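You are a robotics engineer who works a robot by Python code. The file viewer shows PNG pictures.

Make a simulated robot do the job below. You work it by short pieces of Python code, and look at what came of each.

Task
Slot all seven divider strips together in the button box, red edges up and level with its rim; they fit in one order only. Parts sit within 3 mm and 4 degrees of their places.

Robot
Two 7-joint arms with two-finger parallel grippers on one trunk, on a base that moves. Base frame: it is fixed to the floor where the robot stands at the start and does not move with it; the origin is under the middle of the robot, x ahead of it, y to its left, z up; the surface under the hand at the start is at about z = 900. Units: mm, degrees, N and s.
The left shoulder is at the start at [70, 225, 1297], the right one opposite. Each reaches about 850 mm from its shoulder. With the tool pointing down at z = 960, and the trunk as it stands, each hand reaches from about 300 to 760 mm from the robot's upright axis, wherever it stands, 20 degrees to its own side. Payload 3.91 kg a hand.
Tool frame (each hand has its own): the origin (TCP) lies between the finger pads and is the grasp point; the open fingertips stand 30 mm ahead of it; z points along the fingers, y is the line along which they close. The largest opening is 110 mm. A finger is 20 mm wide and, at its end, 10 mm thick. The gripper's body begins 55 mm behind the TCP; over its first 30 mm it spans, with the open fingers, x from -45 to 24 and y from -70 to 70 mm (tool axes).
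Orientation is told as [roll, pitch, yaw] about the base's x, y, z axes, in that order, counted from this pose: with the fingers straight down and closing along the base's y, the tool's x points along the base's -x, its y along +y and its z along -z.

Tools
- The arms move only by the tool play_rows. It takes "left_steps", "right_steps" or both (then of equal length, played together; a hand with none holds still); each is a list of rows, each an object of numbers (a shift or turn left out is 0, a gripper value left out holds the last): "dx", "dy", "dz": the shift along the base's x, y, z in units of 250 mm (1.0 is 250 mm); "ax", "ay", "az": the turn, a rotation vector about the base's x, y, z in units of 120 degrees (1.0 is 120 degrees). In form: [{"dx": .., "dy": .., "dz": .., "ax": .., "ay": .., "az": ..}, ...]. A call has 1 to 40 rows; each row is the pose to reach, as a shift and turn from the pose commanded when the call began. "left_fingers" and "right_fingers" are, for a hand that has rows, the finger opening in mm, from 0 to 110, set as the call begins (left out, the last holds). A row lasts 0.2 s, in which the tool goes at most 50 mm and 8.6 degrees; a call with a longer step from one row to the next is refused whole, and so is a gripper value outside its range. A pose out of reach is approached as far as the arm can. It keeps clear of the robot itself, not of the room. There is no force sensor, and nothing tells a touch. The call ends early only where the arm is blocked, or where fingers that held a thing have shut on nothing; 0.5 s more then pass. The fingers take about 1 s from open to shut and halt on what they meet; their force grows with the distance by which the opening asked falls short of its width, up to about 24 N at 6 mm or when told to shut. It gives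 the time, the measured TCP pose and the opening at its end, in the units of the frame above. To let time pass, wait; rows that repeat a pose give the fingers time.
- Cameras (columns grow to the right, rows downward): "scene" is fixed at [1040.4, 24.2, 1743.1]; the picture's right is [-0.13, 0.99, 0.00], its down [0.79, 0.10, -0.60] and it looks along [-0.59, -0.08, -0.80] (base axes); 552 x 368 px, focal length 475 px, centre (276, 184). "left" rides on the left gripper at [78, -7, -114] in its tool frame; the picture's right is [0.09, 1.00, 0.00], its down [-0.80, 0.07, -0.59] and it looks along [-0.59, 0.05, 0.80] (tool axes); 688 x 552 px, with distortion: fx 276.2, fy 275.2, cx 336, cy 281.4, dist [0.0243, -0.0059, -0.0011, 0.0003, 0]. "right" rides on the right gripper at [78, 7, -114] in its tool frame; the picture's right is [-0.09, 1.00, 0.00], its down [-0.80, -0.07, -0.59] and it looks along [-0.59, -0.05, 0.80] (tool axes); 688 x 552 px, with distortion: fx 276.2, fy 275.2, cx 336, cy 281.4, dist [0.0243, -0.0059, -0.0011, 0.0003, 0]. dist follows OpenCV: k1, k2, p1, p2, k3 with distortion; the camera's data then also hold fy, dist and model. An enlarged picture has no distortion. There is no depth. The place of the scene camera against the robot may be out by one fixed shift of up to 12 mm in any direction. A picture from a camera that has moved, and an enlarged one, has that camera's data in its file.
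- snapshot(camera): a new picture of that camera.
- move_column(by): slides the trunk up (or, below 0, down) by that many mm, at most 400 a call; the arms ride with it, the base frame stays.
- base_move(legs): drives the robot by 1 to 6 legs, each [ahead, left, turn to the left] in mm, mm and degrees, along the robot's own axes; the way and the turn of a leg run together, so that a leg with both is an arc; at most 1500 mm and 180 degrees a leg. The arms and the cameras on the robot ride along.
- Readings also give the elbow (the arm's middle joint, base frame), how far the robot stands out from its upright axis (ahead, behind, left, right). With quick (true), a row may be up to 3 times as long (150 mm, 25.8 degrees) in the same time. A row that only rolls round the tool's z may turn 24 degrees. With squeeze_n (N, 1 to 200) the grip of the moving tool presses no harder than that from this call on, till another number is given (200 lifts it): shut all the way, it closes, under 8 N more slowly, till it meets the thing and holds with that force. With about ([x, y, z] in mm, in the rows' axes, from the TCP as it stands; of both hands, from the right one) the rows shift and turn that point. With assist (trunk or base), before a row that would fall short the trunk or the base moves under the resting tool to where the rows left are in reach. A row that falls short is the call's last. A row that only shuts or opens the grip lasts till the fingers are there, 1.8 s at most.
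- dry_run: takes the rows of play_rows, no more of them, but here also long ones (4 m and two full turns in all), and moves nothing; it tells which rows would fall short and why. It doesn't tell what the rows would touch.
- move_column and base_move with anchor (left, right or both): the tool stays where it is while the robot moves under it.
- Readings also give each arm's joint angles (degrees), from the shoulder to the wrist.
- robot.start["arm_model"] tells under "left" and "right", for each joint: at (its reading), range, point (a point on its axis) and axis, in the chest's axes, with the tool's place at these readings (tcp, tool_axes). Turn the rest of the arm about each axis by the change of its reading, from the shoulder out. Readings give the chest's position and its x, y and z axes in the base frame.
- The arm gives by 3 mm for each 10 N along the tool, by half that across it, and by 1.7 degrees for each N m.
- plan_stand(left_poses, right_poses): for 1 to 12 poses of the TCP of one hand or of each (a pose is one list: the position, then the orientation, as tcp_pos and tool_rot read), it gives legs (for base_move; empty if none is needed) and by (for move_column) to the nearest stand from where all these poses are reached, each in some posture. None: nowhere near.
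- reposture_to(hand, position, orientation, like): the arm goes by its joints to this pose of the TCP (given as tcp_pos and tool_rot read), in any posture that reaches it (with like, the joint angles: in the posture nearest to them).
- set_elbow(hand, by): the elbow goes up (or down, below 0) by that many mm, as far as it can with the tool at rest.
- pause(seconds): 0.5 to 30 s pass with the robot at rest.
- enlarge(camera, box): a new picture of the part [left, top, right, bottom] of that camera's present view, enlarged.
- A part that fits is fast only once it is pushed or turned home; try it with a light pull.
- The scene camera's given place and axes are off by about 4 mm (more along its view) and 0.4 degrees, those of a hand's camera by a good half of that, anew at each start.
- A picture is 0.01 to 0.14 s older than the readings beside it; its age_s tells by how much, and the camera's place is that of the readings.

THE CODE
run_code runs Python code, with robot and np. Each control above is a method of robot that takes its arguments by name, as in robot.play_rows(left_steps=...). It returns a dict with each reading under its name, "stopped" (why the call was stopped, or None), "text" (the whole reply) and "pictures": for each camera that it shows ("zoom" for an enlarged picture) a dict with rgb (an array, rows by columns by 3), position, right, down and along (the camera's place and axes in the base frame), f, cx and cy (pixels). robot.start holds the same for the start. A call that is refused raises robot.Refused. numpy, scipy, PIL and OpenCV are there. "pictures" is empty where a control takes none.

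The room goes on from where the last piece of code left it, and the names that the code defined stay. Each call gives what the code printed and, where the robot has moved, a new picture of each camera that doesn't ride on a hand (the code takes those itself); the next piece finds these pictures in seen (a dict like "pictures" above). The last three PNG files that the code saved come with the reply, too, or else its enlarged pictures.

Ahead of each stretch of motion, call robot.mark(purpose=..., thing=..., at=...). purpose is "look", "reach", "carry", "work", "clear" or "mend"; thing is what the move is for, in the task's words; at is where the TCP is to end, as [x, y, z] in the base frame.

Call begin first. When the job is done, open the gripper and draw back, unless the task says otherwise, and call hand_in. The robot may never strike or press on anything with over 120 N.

Request:
begin()

```text
The code runs in /workdir/runs/start0.
t: 0.0
left_tcp_pos: [493.6, 136.1, 1217.6]
left_tool_rot: [-0.1, -0.1, 0.0]
left_opening: 110.0
left_joint angles: [133.4, 26.2, -116.2, 93.3, -83.7, 37.6, 150.2]
left_elbow: [279.9, 344.1, 1480.8]
right_tcp_pos: [427.2, -283.3, 1276.9]
right_tool_rot: [-0.1, 0.2, -0.1]
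right_opening: 110.0
right_joint angles: [-11.4, 144.9, 29.1, 107.6, -76.0, 52.5, 135.3]
right_elbow: [135.2, -391.2, 1540.5]
trunk travel left (down, up): [-792.0, 148.0]
robot x, y, heading: [-1.0, -0.2, 0.0]
stands out: [545.0, 265.0, 417.0, 470.0]
chest position: [4.3, -1.1, 1297.2]
chest axes: [[1.0, 0.0, -0.0038], [0.0, 1.0, 0.0005], [0.0038, -0.0005, 1.0]]
at 0 s; pictures: scene
```

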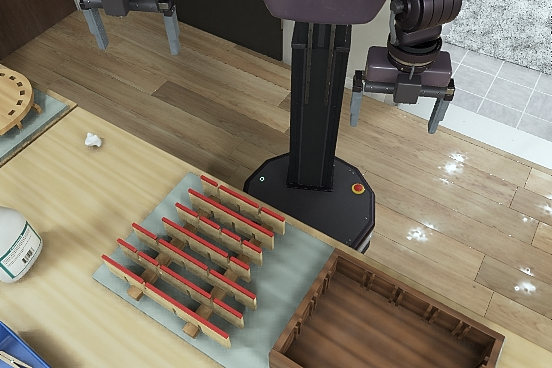

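```python
from PIL import Image
import json
print(robot.start.keys())
print(robot.start['text'])
print(robot.start['arm_model'])
def save(p,name): Image.fromarray(p['rgb']).save(name)
r=robot.enlarge(camera='scene',box=[90,160,300,360]); z=r['pictures']['zoom']; save(z,'a.png'); print({k:v for k,v in z.items() if k!='rgb'}, z['rgb'].shape)
r=robot.snapshot(camera='left'); p=r['pictures']['left']; save(p,'l.png'); print({k:v for k,v in p.items() if k!='rgb'})
r=robot.snapshot(camera='right'); p=r['pictures']['right']; save(p,'r.png'); print({k:v for k,v in p.items() if k!='rgb'})
```

```text
dict_keys(['stopped', 'text', 't', 'left_tcp_pos', 'left_tool_rot', 'left_opening', 'left_joint angles', 'left_elbow', 'right_tcp_pos', 'right_tool_rot', 'right_opening', 'right_joint angles', 'right_elbow', 'trunk travel left (down, up)', 'robot x, y, heading', 'stands out', 'chest position', 'chest axes', 'pictures', 'arm_model'])
t: 0.0
left_tcp_pos: [493.6, 136.1, 1217.6]
left_tool_rot: [-0.1, -0.1, 0.0]
left_opening: 110.0
left_joint angles: [133.4, 26.2, -116.2, 93.3, -83.7, 37.6, 150.2]
left_elbow: [279.9, 344.1, 1480.8]
right_tcp_pos: [427.2, -283.3, 1276.9]
right_tool_rot: [-0.1, 0.2, -0.1]
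right_opening: 110.0
right_joint angles: [-11.4, 144.9, 29.1, 107.6, -76.0, 52.5, 135.3]
right_elbow: [135.2, -391.2, 1540.5]
trunk travel left (down, up): [-792.0, 148.0]
robot x, y, heading: [-1.0, -0.2, 0.0]
stands out: [545.0, 265.0, 417.0, 470.0]
chest position: [4.3, -1.1, 1297.2]
chest axes: [[1.0, 0.0, -0.0038], [0.0, 1.0, 0.0005], [0.0038, -0.0005, 1.0]]
{'left': {'at': [133.38, 26.18, -116.23, 93.31, -83.73, 37.62, 150.16], 'range': [[-66.0, 170.0], [-23.0, 147.0], [-147.0, 147.0], [2.0, 144.0], [-84.0, 84.0], [-115.0, 115.0], [-172.0, 172.0]], 'point': [[65.1, 155.7, 0.4], [65.1, 225.7, 0.3], [123.6, 265.5, 56.0], [271.9, 342.1, 184.9], [443.2, 113.7, 173.8], [483.3, 136.4, 114.6], [483.7, 136.4, 59.6]], 'axis': [[0.0, -1.0, 0.0005], [-0.6895, 0.0004, 0.7243], [-0.65, -0.4416, -0.6185], [0.4773, 0.3962, -0.7844], [-0.683, -0.3944, -0.6148], [-0.4976, 0.8674, -0.0037], [-0.0067, 0.0004, 1.0]], 'slides': [False, False, False, False, False, False, False], 'tcp': [484.6, 136.3, -75.4], 'tool_axes': [[-1.0, 0.0001, -0.0067], [0.0001, 1.0, -0.0004], [0.0067, -0.0004, -1.0]]}, 'right': {'at': [-11.42, 144.88, 29.14, 107.59, -75.96, 52.55, 135.26], 'range': [[-66.0, 170.0], [-23.0, 147.0], [-147.0, 147.0], [2.0, 144.0], [-84.0, 84.0], [-115.0, 115.0], [-172.0, 172.0]], 'point': [[65.1, -154.3, 0.5], [65.1, -224.3, 0.6], [79.4, -276.0, 72.8], [131.0, -388.8, 243.5], [373.4, -239.6, 218.8], [416.0, -281.5, 173.5], [416.4, -281.6, 118.5]], 'axis': [[0.0, -1.0, 0.0005], [-0.9809, 0.0001, 0.1943], [0.1589, -0.5749, 0.8027], [-0.38, 0.7147, 0.5871], [0.4268, -0.4276, 0.7968], [0.7039, 0.7103, 0.0042], [0.0064, -0.0005, -1.0]], 'slides': [False, False, False, False, False, False, False], 'tcp': [417.2, -281.6, -16.5], 'tool_axes': [[-1.0, 0.0, -0.0064], [0.0, 1.0, -0.0005],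 [0.0064, -0.0005, -1.0]]}}
{'position': array([1040.4,   24.2, 1743.1]), 'right': array([-0.1312,  0.9914,  0.    ]), 'down': array([ 0.7937,  0.105 , -0.5991]), 'along': array([-0.594 , -0.0786, -0.8007]), 'f': 874.7, 'cx': 425.0, 'cy': 44.2, 'age_s': 0.097} (368, 552, 3)
{'position': array([ 417. ,  129. , 1331.3]), 'right': array([-8.700e-02,  9.962e-01, -5.000e-04]), 'down': array([0.8016, 0.0703, 0.5938]), 'along': array([ 0.5916,  0.0513, -0.8046]), 'f': 276.2, 'cx': 336.0, 'cy': 281.4, 'fy': 275.2, 'dist': array([ 0.0243, -0.0059, -0.0011,  0.0003,  0.    ]), 'model': 'radial', 'age_s': 0.025}
{'position': array([ 349.9, -276.2, 1391.3]), 'right': array([0.0863, 0.9962, 0.0012]), 'down': array([ 0.8023, -0.0702,  0.5928]), 'along': array([ 0.5906, -0.0502, -0.8054]), 'f': 276.2, 'cx': 336.0, 'cy': 281.4, 'fy': 275.2, 'dist': array([ 0.0243, -0.0059, -0.0011,  0.0003,  0.    ]), 'model': 'radial', 'age_s': 0.04}
at 0 s; pictures: a.png, l.png, r.png
```

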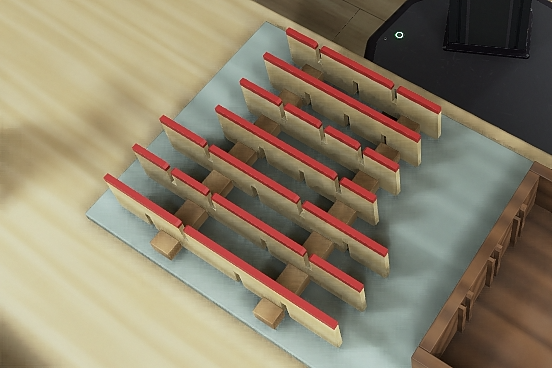

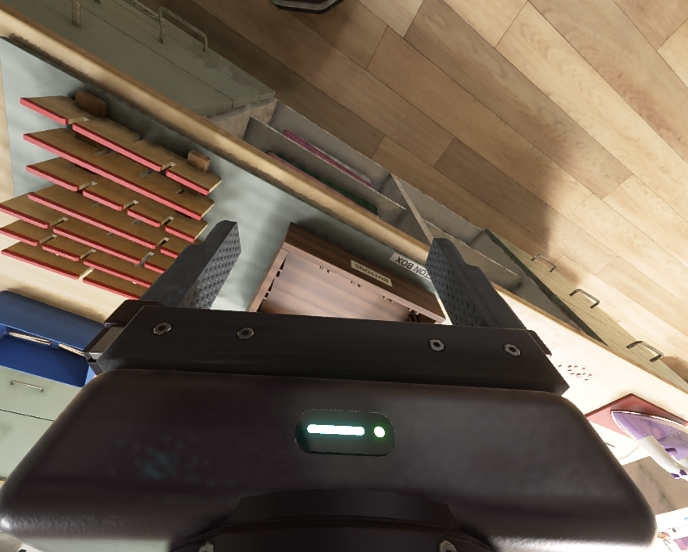

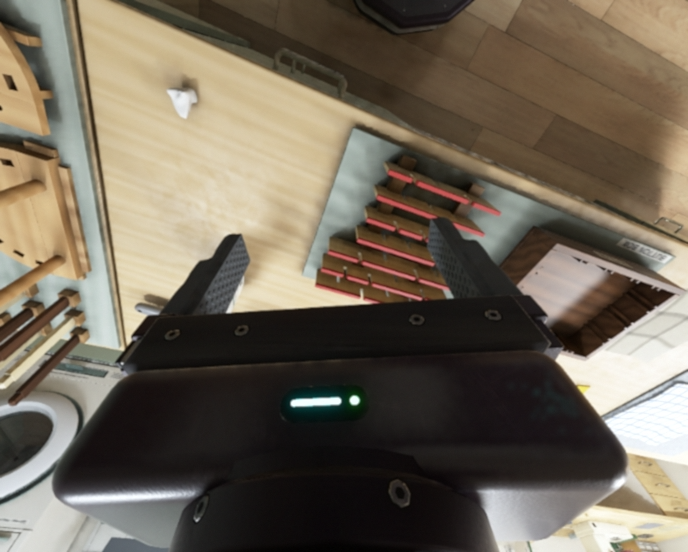

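```python
Z={}
def zoom(cam,box,name,scale=2):
    r=robot.enlarge(camera=cam,box=box); z=r['pictures']['zoom']; Z[name]=z
    im=Image.fromarray(z['rgb']); 
    if scale!=1: im=im.resize((im.width*scale,im.height*scale),Image.LANCZOS)
    im.save(name+'.png'); print(name,{k:v for k,v in z.items() if k in('f','cx','cy')}, z['rgb'].shape)
    return z
zoom('scene',[165,165,295,252],'s1')
zoom('scene',[135,205,265,292],'s2')
zoom('scene',[95,235,255,342+10],'s3')
```

```text
s1 {'f': 2010.7, 'cx': 470.6, 'cy': 80.4} (368, 552, 3)
s2 {'f': 2010.7, 'cx': 597.5, 'cy': -88.8} (368, 552, 3)
s3 {'f': 1495.1, 'cx': 593.7, 'cy': -160.4} (368, 552, 3)
at 0 s; pictures: s1.png, s2.png, s3.png
```

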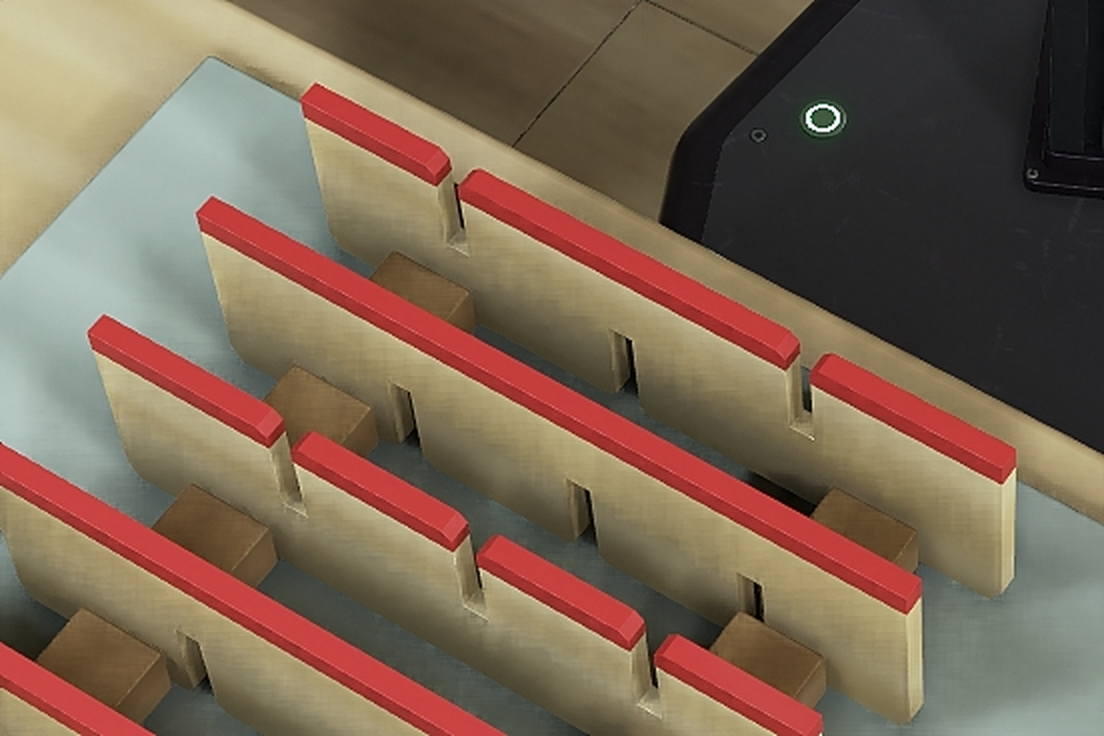

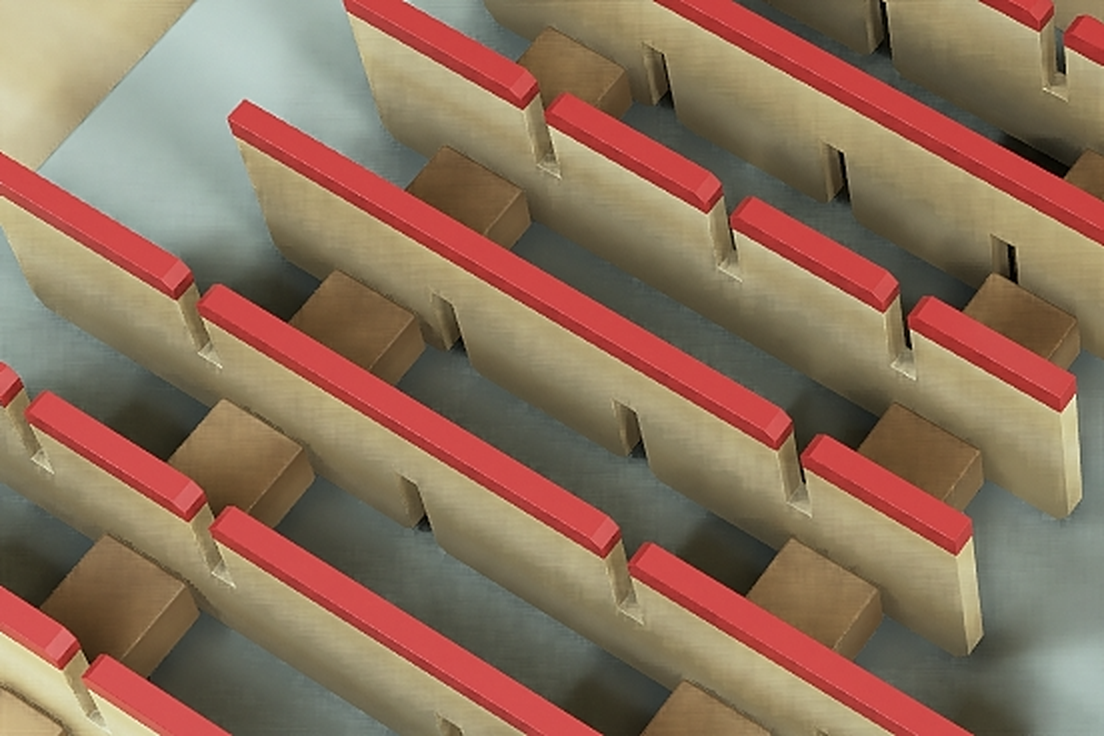

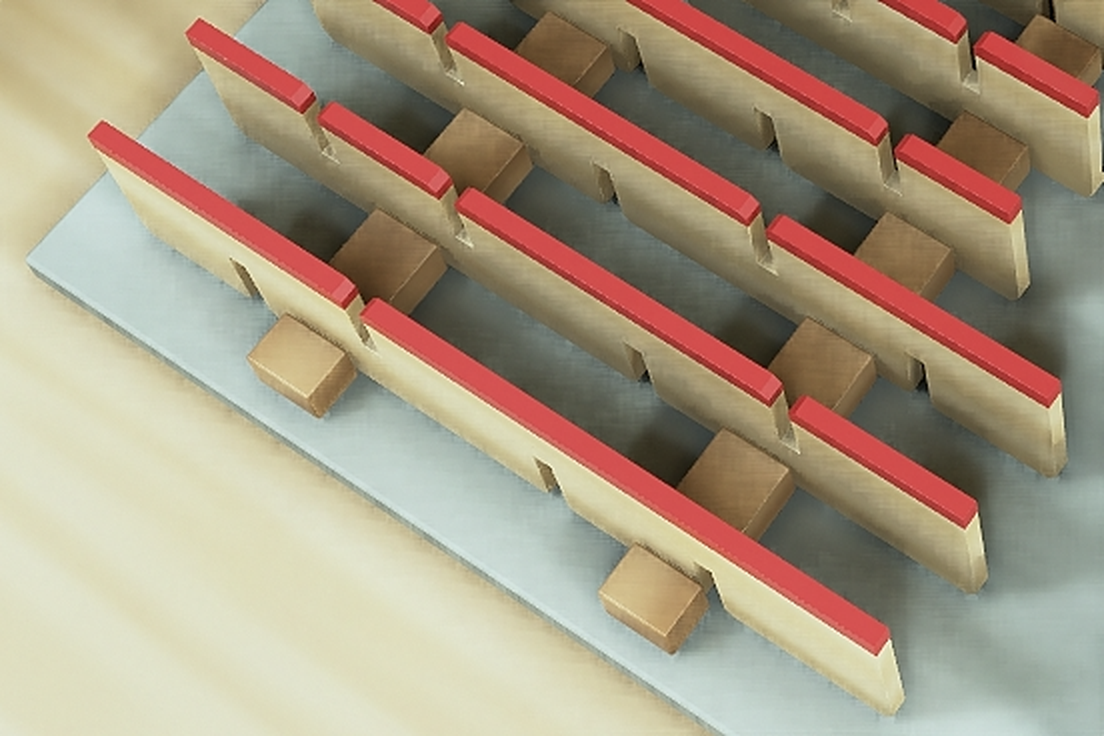

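```python
zoom('scene',[265,208,505,368],'b1')
zoom('right',[490,210,688,369],'b2')
zoom('left',[240,190,460,366],'b3')
```

```text
b1 {'f': 1093.3, 'cx': 25.3, 'cy': -55.2} (368, 552, 3)
b2 {'f': 956.4, 'cx': -515.2, 'cy': 245.4} (548, 688, 3)
b3 {'f': 858.6, 'cx': 301.0, 'cy': 284.1} (548, 688, 3)
at 0 s; pictures: b1.png, b2.png, b3.png
```

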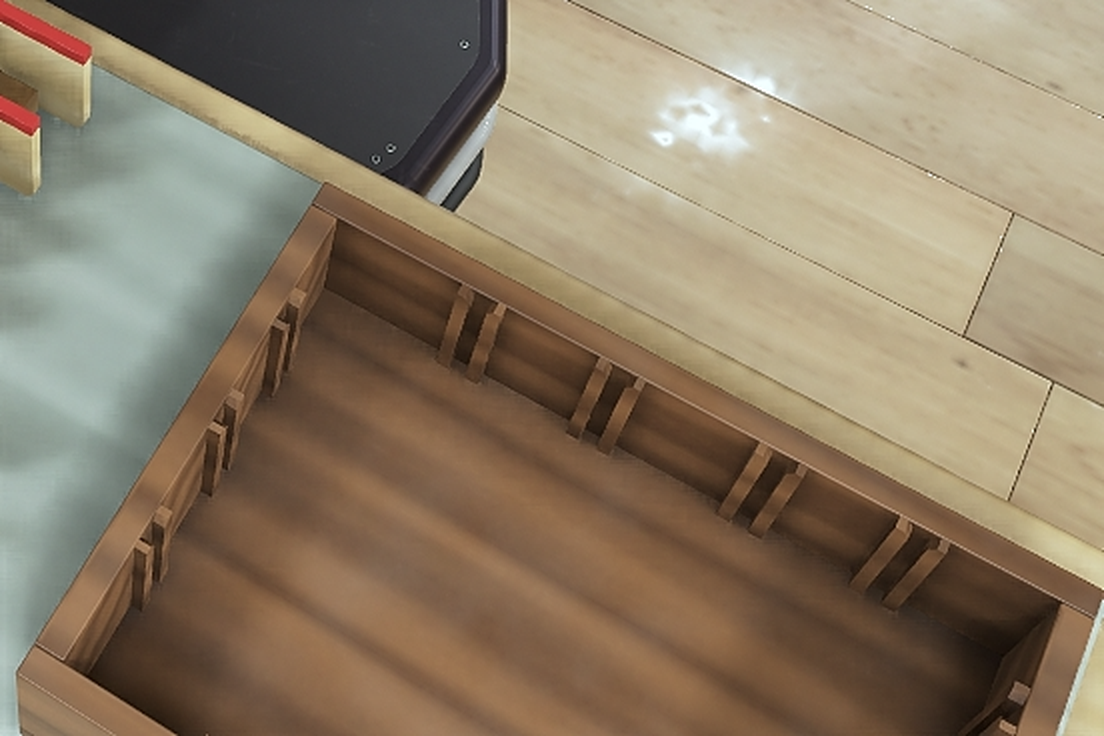

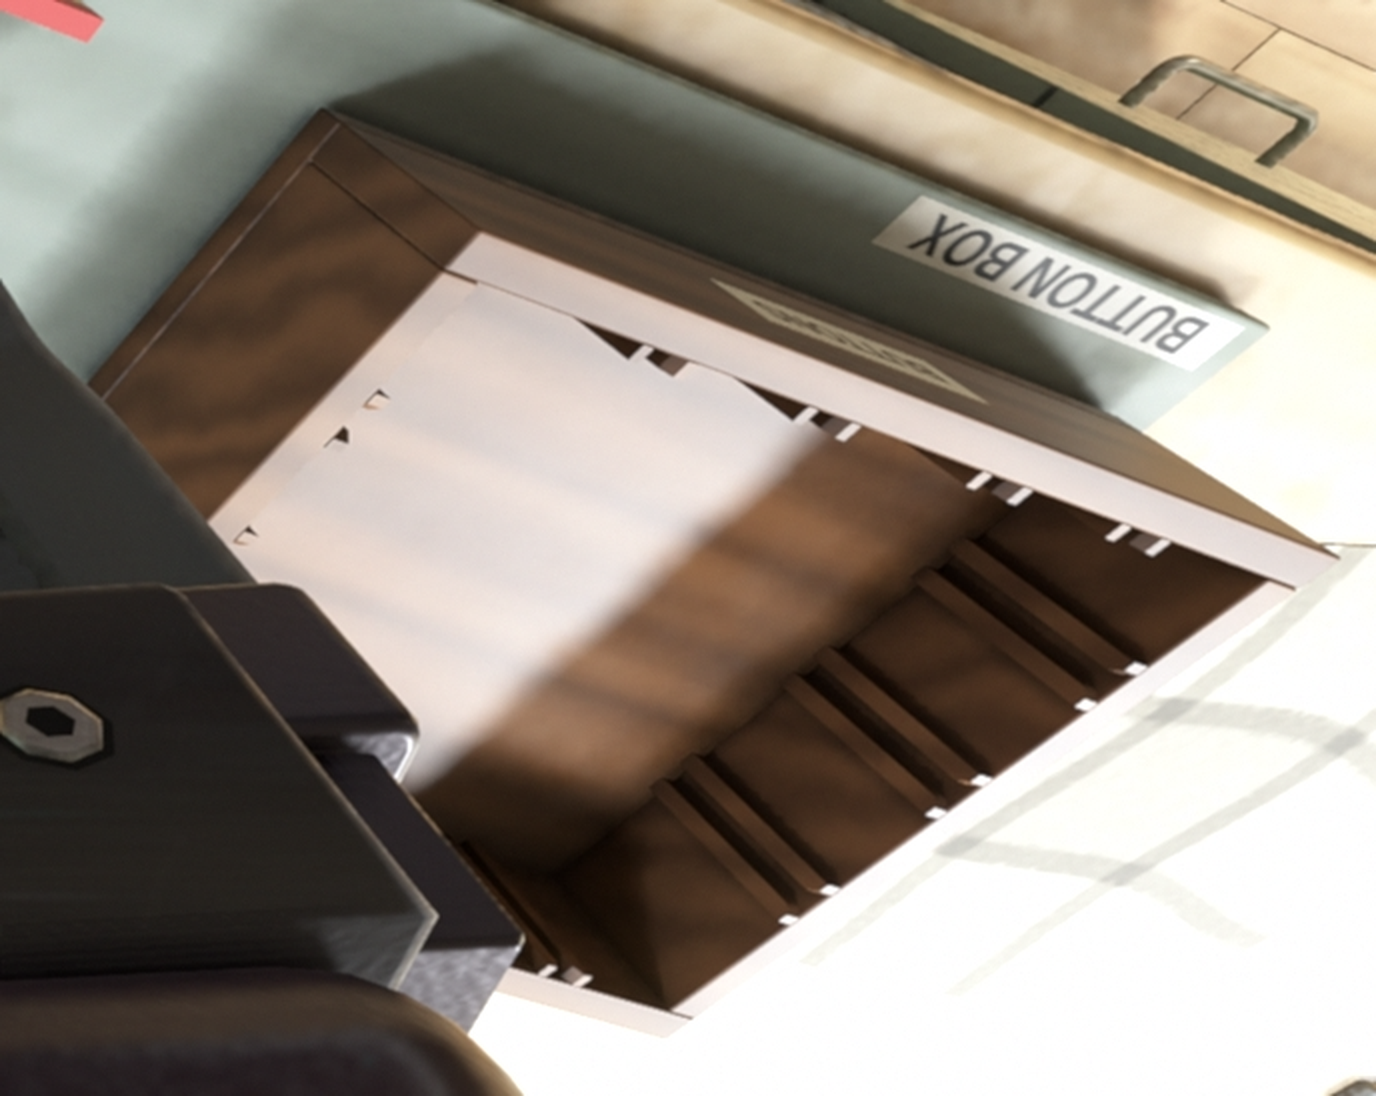

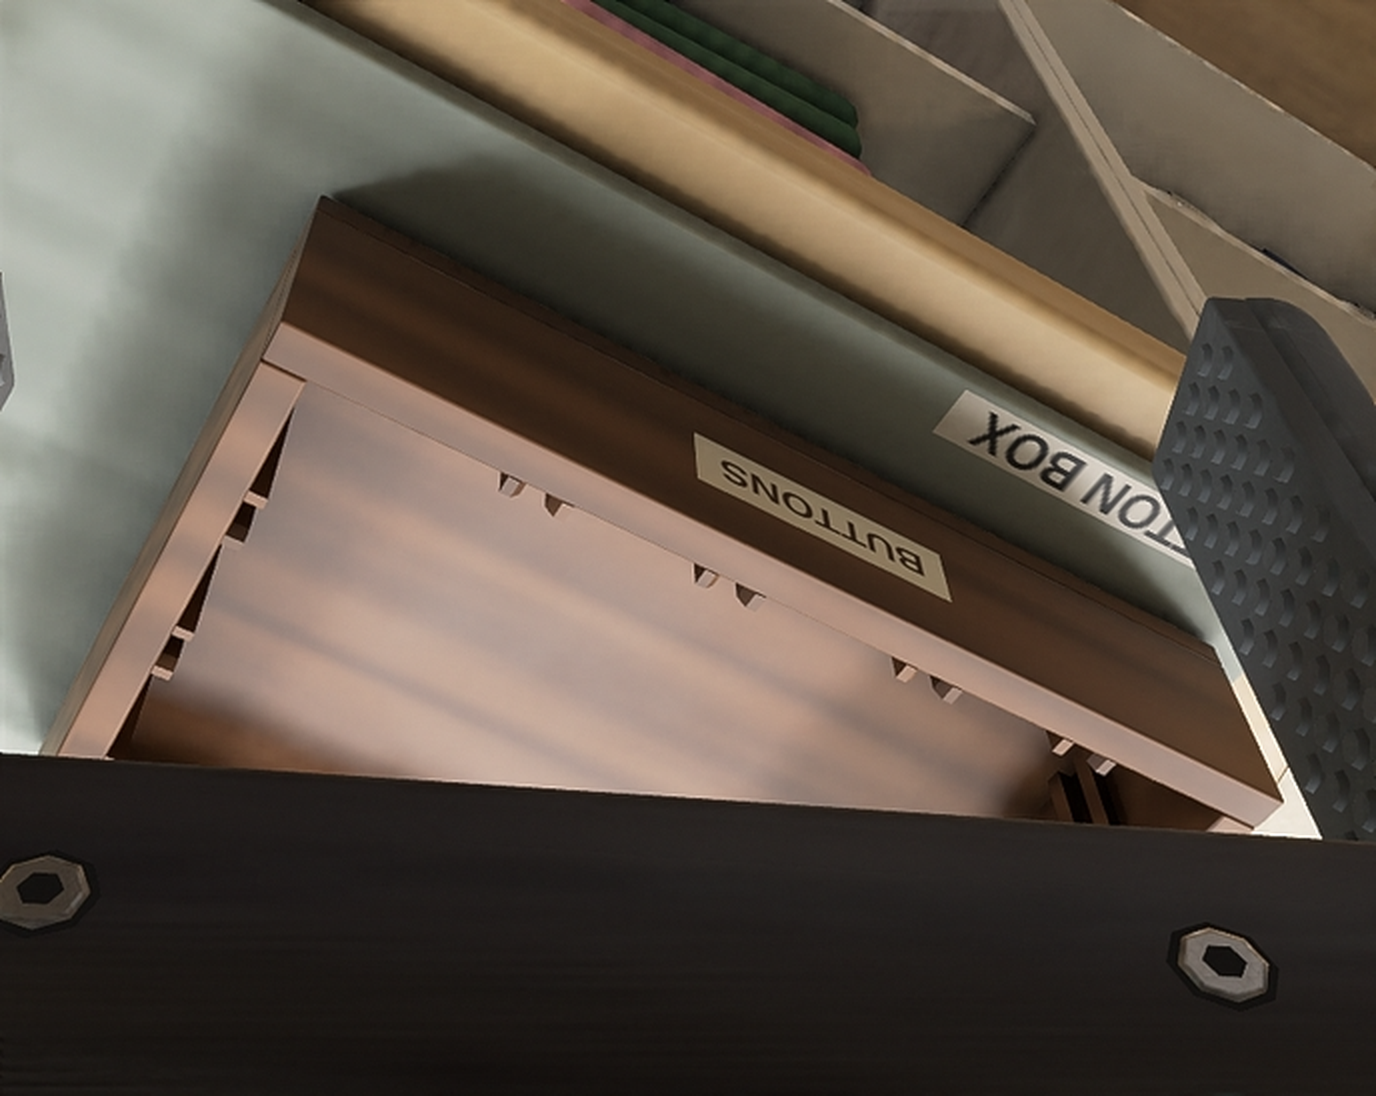

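```python
def ray(z,u,v,s=1):
    u=(u+0.5)/s-0.5; v=(v+0.5)/s-0.5
    d=z['along']+z['right']*(u-z['cx'])/z['f']+z['down']*(v-z['cy'])/z.get('fy',z['f'])
    return np.array(z['position'],float), d/np.linalg.norm(d)
def tri(rays):
    A=np.zeros((3,3));b=np.zeros(3)
    for o,d in rays:
        M=np.eye(3)-np.outer(d,d);A+=M;b+=M@o
    p=np.linalg.solve(A,b)
    return p,[round(float(np.linalg.norm(np.cross(p-o,d))),2) for o,d in rays]
def onz(r,z):
    o,d=r; return o+d*(z-o[2])/d[2]
np.set_printoptions(precision=2,suppress=True,linewidth=150)
print(tri([ray(Z['b1'],323,182,2),ray(Z['b2'],480,232,2),ray(Z['b3'],282,322,2)]))
print(tri([ray(Z['b2'],480,232,2),ray(Z['b3'],282,322,2)]))
print(tri([ray(Z['b2'],1340,556,2),ray(Z['b3'],1283,801,2)]))
print(tri([ray(Z['b1'],1061,601,2),ray(Z['b2'],1268,578,2),ray(Z['b3'],1215,808,2)]))
print('bottom',tri([ray(Z['b2'],323,108,2),ray(Z['b3'],322,194,2)]))
zoom('left',[0,80,230,264],'l1')
zoom('left',[0,160,200,320],'l2')
zoom('right',[305,145,510,309],'r1')
```

```text
(array([606.77,  72.62, 982.35]), [2.85, 3.43, 3.01])
(array([609.09,  72.07, 979.12]), [2.55, 2.55])
(array([736.02, 349.17, 978.83]), [3.53, 3.53])
(array([739.81, 334.2 , 981.07]), [6.28, 3.98, 4.52])
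bottom (array([608.2 ,  72.27, 910.79]), [2.53, 2.53])
l1 {'f': 830.1, 'cx': 995.1, 'cy': 597.8} (548, 688, 3)
l2 {'f': 951.1, 'cx': 1142.3, 'cy': 414.8} (548, 688, 3)
r1 {'f': 924.9, 'cx': 107.1, 'cy': 455.0} (548, 688, 3)
at 0 s; pictures: l1.png, l2.png, r1.png
```

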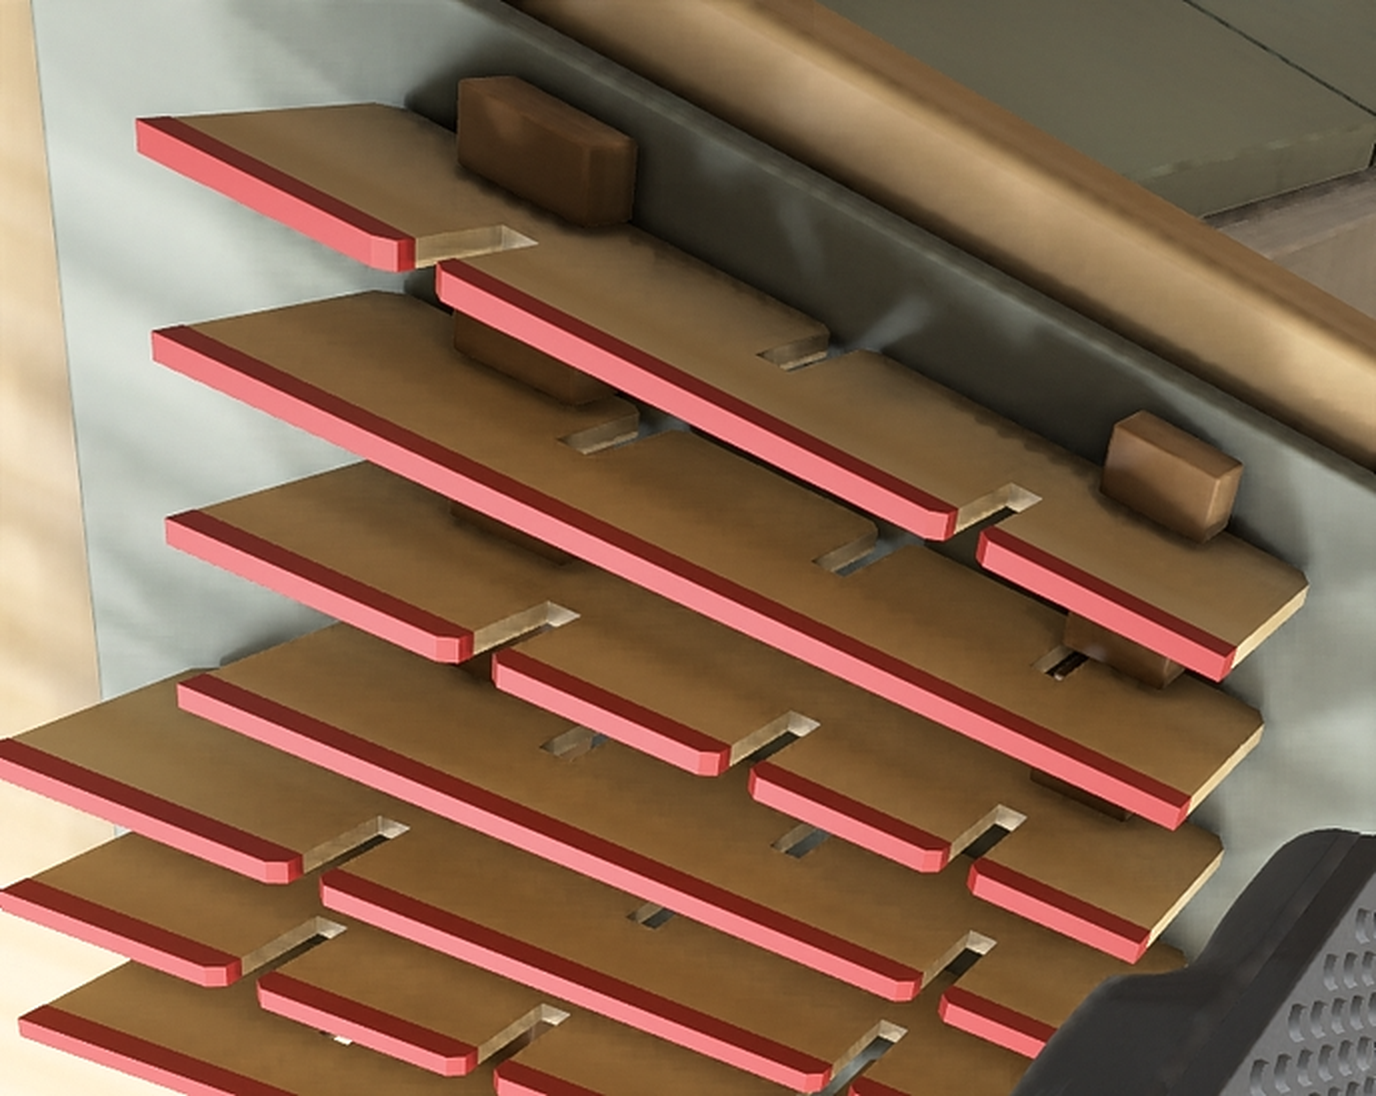

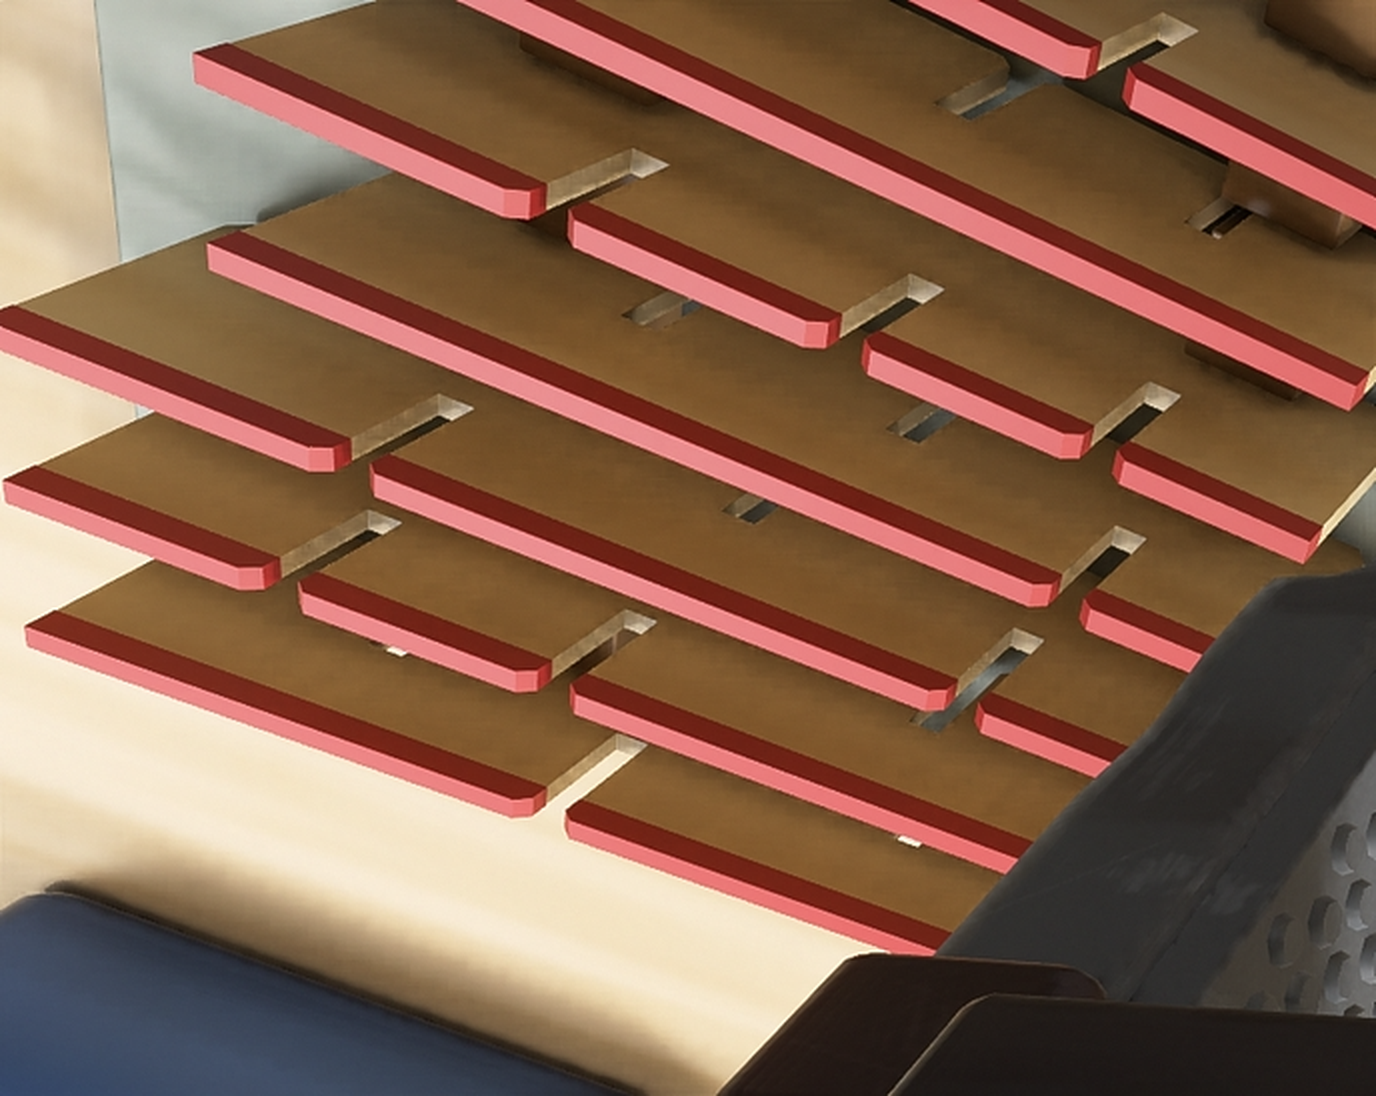

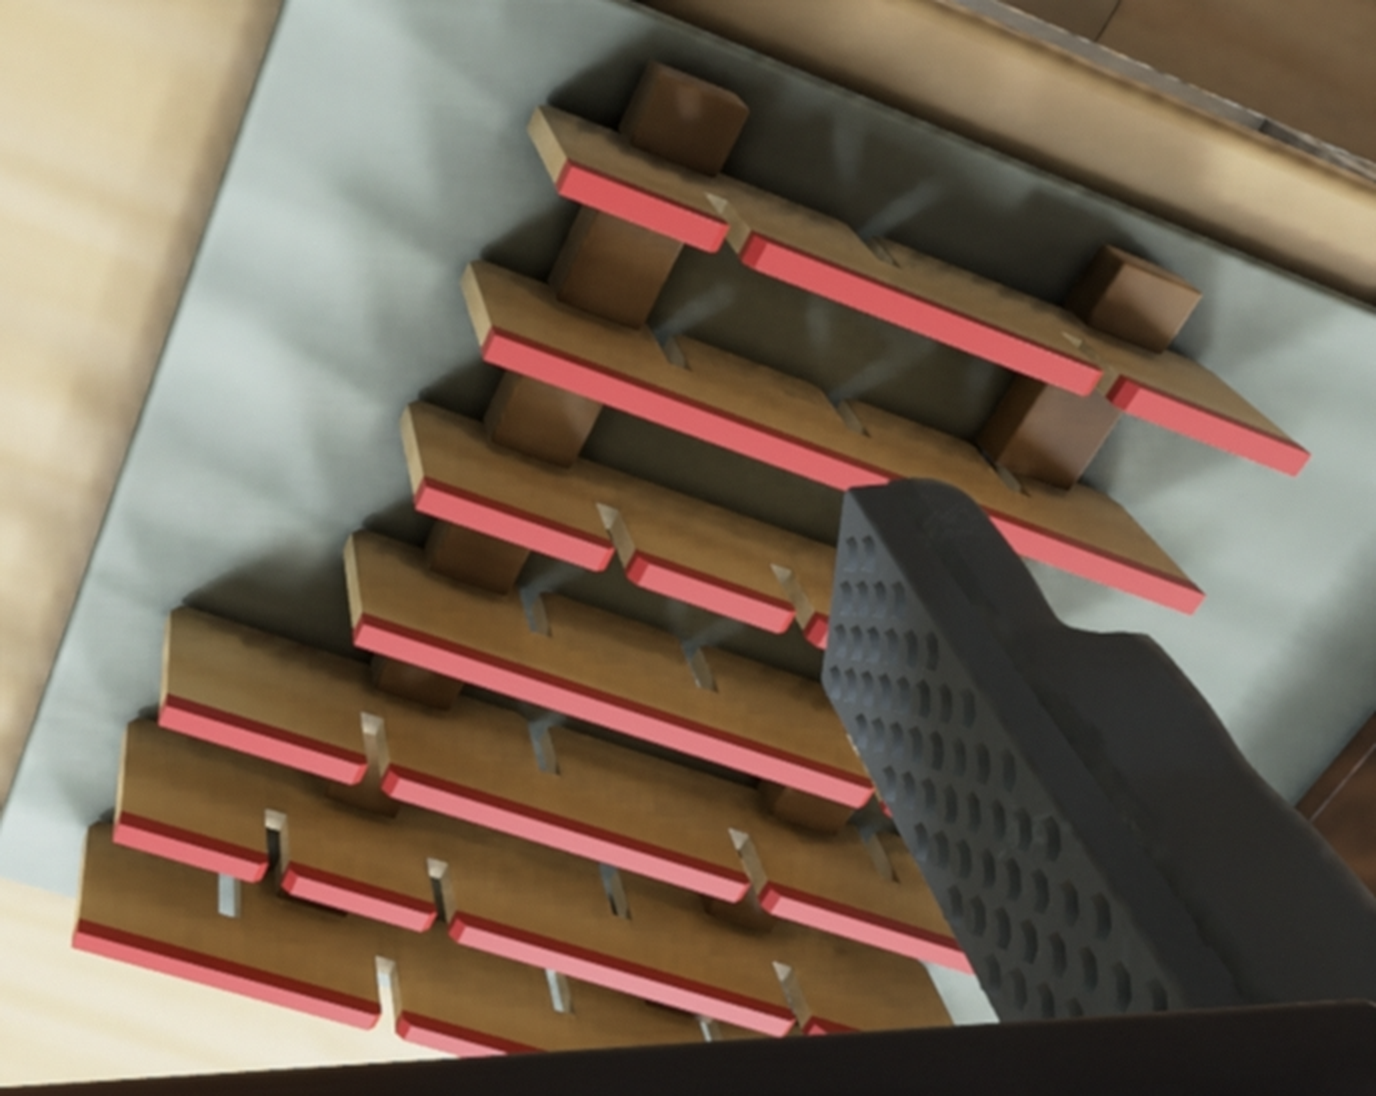

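```python
from scipy.optimize import least_squares
from scipy.spatial.transform import Rotation as Rot
obs=[]
def add(img,**kw):
    for k,v in kw.items(): obs.append((img,k,(v[0]+.5)/2-.5,(v[1]+.5)/2-.5))
add('s1',An1=(316,82),Af1=(301,98),Bn1=(1016,449),Bf1=(1003,468),An2=(211,196),Af2=(196,213),Bn2=(921,577),Bf2=(907,597),An3=(104,314),Af3=(88,331))
add('s2',Bn3=(1076,376),Bf3=(1062,397),An4=(244,99),Af4=(228,118),Bn4=(971,517),Bf4=(957,539))
add('s3',Bn5=(1061,379),Bf5=(1050,396),An6=(199,17),Af6=(186,33),Bn6=(977,499),Bf6=(965,517),An7=(103,120),Af7=(89,135),Bn7=(889,628),Bf7=(877,646))
add('l1',An1=(136,119),Af1=(138,152),Bn1=(1231,655),Bf1=(1224,681),An2=(153,330),Af2=(154,360),Bn2=(1184,808),Bf2=(1175,831),An3=(166,518),Af3=(167,546),Bn3=(1143,944),Bf3=(1135,964),An4=(177,684),Af4=(178,709))
add('l2',An6=(3,482),Af6=(4,503),An7=(25,626),Af7=(27,646))
add('r1',An1=(570,164),Af1=(558,193),Bn1=(1310,455),Bf1=(1297,477),An2=(494,332),Af2=(482,359),Bn2=(1206,595),Bf2=(1195,615),An3=(425,486),Af3=(415,510),An4=(361,623),Af4=(353,644),An5=(166,704),Af5=(159,724),An6=(119,822),Af6=(113,841),An7=(77,931),Af7=(72,948))
add('b1',c00=(323,182),c10=(17,672),i00=(336,219),i01=(1061,601),i10=(65,661))
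add('b2',c00=(480,232),c01=(1340,556),c11=(668,1037),i00=(477,283),i01=(1268,578),i11=(670,1009),g00=(323,108))
add('b3',c00=(282,322),c01=(1283,801),i00=(306,381),g00=(322,194))
camof=lambda n:{'s':'scene','l':'left','r':'right'}.get(n[0]) if n[0]!='b' else {'b1':'scene','b2':'right','b3':'left'}[n]
def proj(z,P,dc=None):
    R=np.array([z['right'],z['down'],z['along']]); o=np.array(z['position'],float)
    q=(np.atleast_2d(P)-o)@R.T
    if dc is not None: q=Rot.from_rotvec(np.radians(dc[3:])).apply(q-dc[:3])
    return np.stack([z['cx']+z['f']*q[:,0]/q[:,2], z['cy']+z.get('fy',z['f'])*q[:,1]/q[:,2]],1)
def model(x):
    zt,T,Ls,Ll=x[:4]; P={}
    for i in range(7):
        cx,cy,th=x[4+3*i:7+3*i]; th=np.radians(th)
        e=np.array([np.sin(th),np.cos(th),0]); n=np.array([np.cos(th),-np.sin(th),0]); c=np.array([cx,cy,zt]); L=Ls if i<4 else Ll
        for a,sa in(('A',-1),('B',1)):
            for b,sb in(('n',-1),('f',1)): P[a+b+str(i+1)]=c+e*sa*L/2+n*sb*T/2
    cx,cy,th,zr,W,L,t,zg=x[25:33]; th=np.radians(th)
    e=np.array([np.sin(th),np.cos(th),0]); n=np.array([np.cos(th),-np.sin(th),0]); c=np.array([cx,cy,zr])
    for i in (0,1):
        for j in (0,1):
            P[f'i{i}{j}']=c+n*(i-.5)*W+e*(j-.5)*L
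            P[f'c{i}{j}']=c+n*(i-.5)*(W+2*t)+e*(j-.5)*(L+2*t)
    P['g00']=P['c00'].copy();P['g00'][2]=zg
    return P
ci={'scene':0,'left':1,'right':2}
def res(x):
    P=model(x); r=[]
    for img,k,u,v in obs:
        c=ci[camof(img)]
        r+=list((proj(Z[img],P[k],x[33+6*c:39+6*c])[0]-[u,v])/0.7)
    r+=list(x[33:39]/[7,7,8,.4,.4,.4])+list(x[39:45]/[2,2,2,.3,.3,.3])+list(x[45:51]/[2,2,2,.3,.3,.3])
    return np.array(r)
x0=[970,8,200,280]+sum([[540+35*i,-110-15*i,25] for i in range(7)],[])+[770,160,25,980,200,280,10,910]+[0]*18
s=least_squares(res,np.array(x0,float)); X0=s.x
print(np.sqrt(np.mean(s.fun**2)));print(X0[:4]);print(X0[4:25].reshape(7,3));print(X0[25:33]);print(X0[33:].reshape(3,6))
print([(o[0],o[1],np.round(s.fun[2*i:2*i+2],1)) for i,o in enumerate(obs) if np.abs(s.fun[2*i:2*i+2]).max()>2])
print(np.sqrt(np.diag(np.linalg.inv(s.jac.T@s.jac))))
```

```text
0.700839883728486
[966.56   6.04 199.68 279.85]
[[ 512.37 -118.18   24.65]
 [ 548.88 -134.99   24.64]
 [ 585.58 -151.75   24.62]
 [ 621.94 -168.64   24.53]
 [ 658.22 -185.13   24.65]
 [ 694.9  -202.11   24.58]
 [ 731.59 -218.73   24.7 ]]
[775.1  164.85  24.62 978.28 200.32 281.94  11.65 909.65]
[[ 1.94  7.72  4.93 -0.07  0.28 -0.24]
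 [-0.52 -0.64  1.63 -0.23 -0.18  0.01]
 [ 0.22  0.72 -2.35  0.35  0.13  0.05]]
[('r1', 'Bf2', array([-2.1, -0.4]))]
[2.74 0.1  1.15 1.63 1.62 1.5  0.17 1.72 1.54 0.18 1.85 1.59 0.18 1.99 1.66 0.18 2.15 1.74 0.19 2.31 1.82 0.18 2.48 1.91 0.18 2.74 2.26 0.17 2.7
 1.21 1.72 0.18 3.07 3.   2.86 4.27 0.12 0.16 0.14 1.79 1.52 1.5  0.1  0.11 0.14 1.85 1.53 1.49 0.08 0.11 0.14]
at 0 s; pictures: none, as the robot has not moved
```

```python
import cv2
from PIL import ImageDraw
DC={c:X0[33+6*i:39+6*i] for c,i in ci.items()}
# 6x mosaic of the scene camera
def mosaic(cam,x0,y0,x1,y1,w,h):
    T=[]
    for y in np.arange(y0,y1-h*0.15,h*0.85):
        for x in np.arange(x0,x1-w*0.15,w*0.85):
            xx=min(x,x1-w); yy=min(y,y1-h)
            T.append(robot.enlarge(camera=cam,box=[int(xx),int(yy),int(xx)+w,int(yy)+h])['pictures']['zoom'])
    return T
MS=mosaic('scene',90,165,510,368,93,62); print(len(MS))
def rect(tiles,dc,O,U,V,ur,vr,res_=4):
    us=np.arange(ur[0],ur[1],1/res_); vs=np.arange(vr[0],vr[1],1/res_)
    UU,VV=np.meshgrid(us,vs); P=O+UU.reshape(-1,1)*U+VV.reshape(-1,1)*V
    out=np.zeros(UU.shape+(3,),np.uint8)
    for z in tiles:
        p=proj(z,P,dc).reshape(UU.shape+(2,)).astype(np.float32); H,W=z['rgb'].shape[:2]
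        m=(p[...,0]>2)&(p[...,0]<W-3)&(p[...,1]>2)&(p[...,1]<H-3)
        if m.any(): out[m]=cv2.remap(z['rgb'],p[...,0],p[...,1],cv2.INTER_CUBIC)[m]
    return out
def ticks(im,ur,vr,res_,step=10):
    im=Image.fromarray(im); d=ImageDraw.Draw(im)
    for u in np.arange(np.ceil(ur[0]/step)*step,ur[1],step):
        x=(u-ur[0])*res_; d.line([x,0,x,8],fill=(0,255,255)); d.text((x+2,6),'%g'%u,fill=(0,0,255))
    for v in np.arange(np.ceil(vr[0]/step)*step,vr[1],step):
        y=(v-vr[0])*res_; d.line([0,y,8,y],fill=(0,255,255)); d.text((10,y-4),'%g'%v,fill=(0,0,255))
    return np.array(im)
th=np.radians(24.62); E=np.array([np.sin(th),np.cos(th),0]); N=np.array([np.cos(th),-np.sin(th),0]); UP=np.array([0,0,1.])
SC=[np.array([*X0[4+3*i:6+3*i],X0[0]]) for i in range(7)]
ims=[ticks(rect(MS,DC['scene'],SC[i]+3*N,E,-UP,(-150,150),(-10,68),4.5),(-150,150),(-10,68),4.5) for i in range(7)]
Image.fromarray(np.vstack(ims[:4])).save('o1.png');Image.fromarray(np.vstack(ims[4:])).save('o2.png')
BC=np.array([X0[25],X0[26],X0[28]])
im=rect(MS,DC['scene'],BC,E,N,(-160,160),(-120,120),4.5)
im=np.clip(im*1.8,0,255).astype(np.uint8)
Image.fromarray(ticks(im,(-160,160),(-120,120),4.5)).save('o3.png')
```

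```text
24
at 0 s; pictures: o1.png, o2.png, o3.png
```

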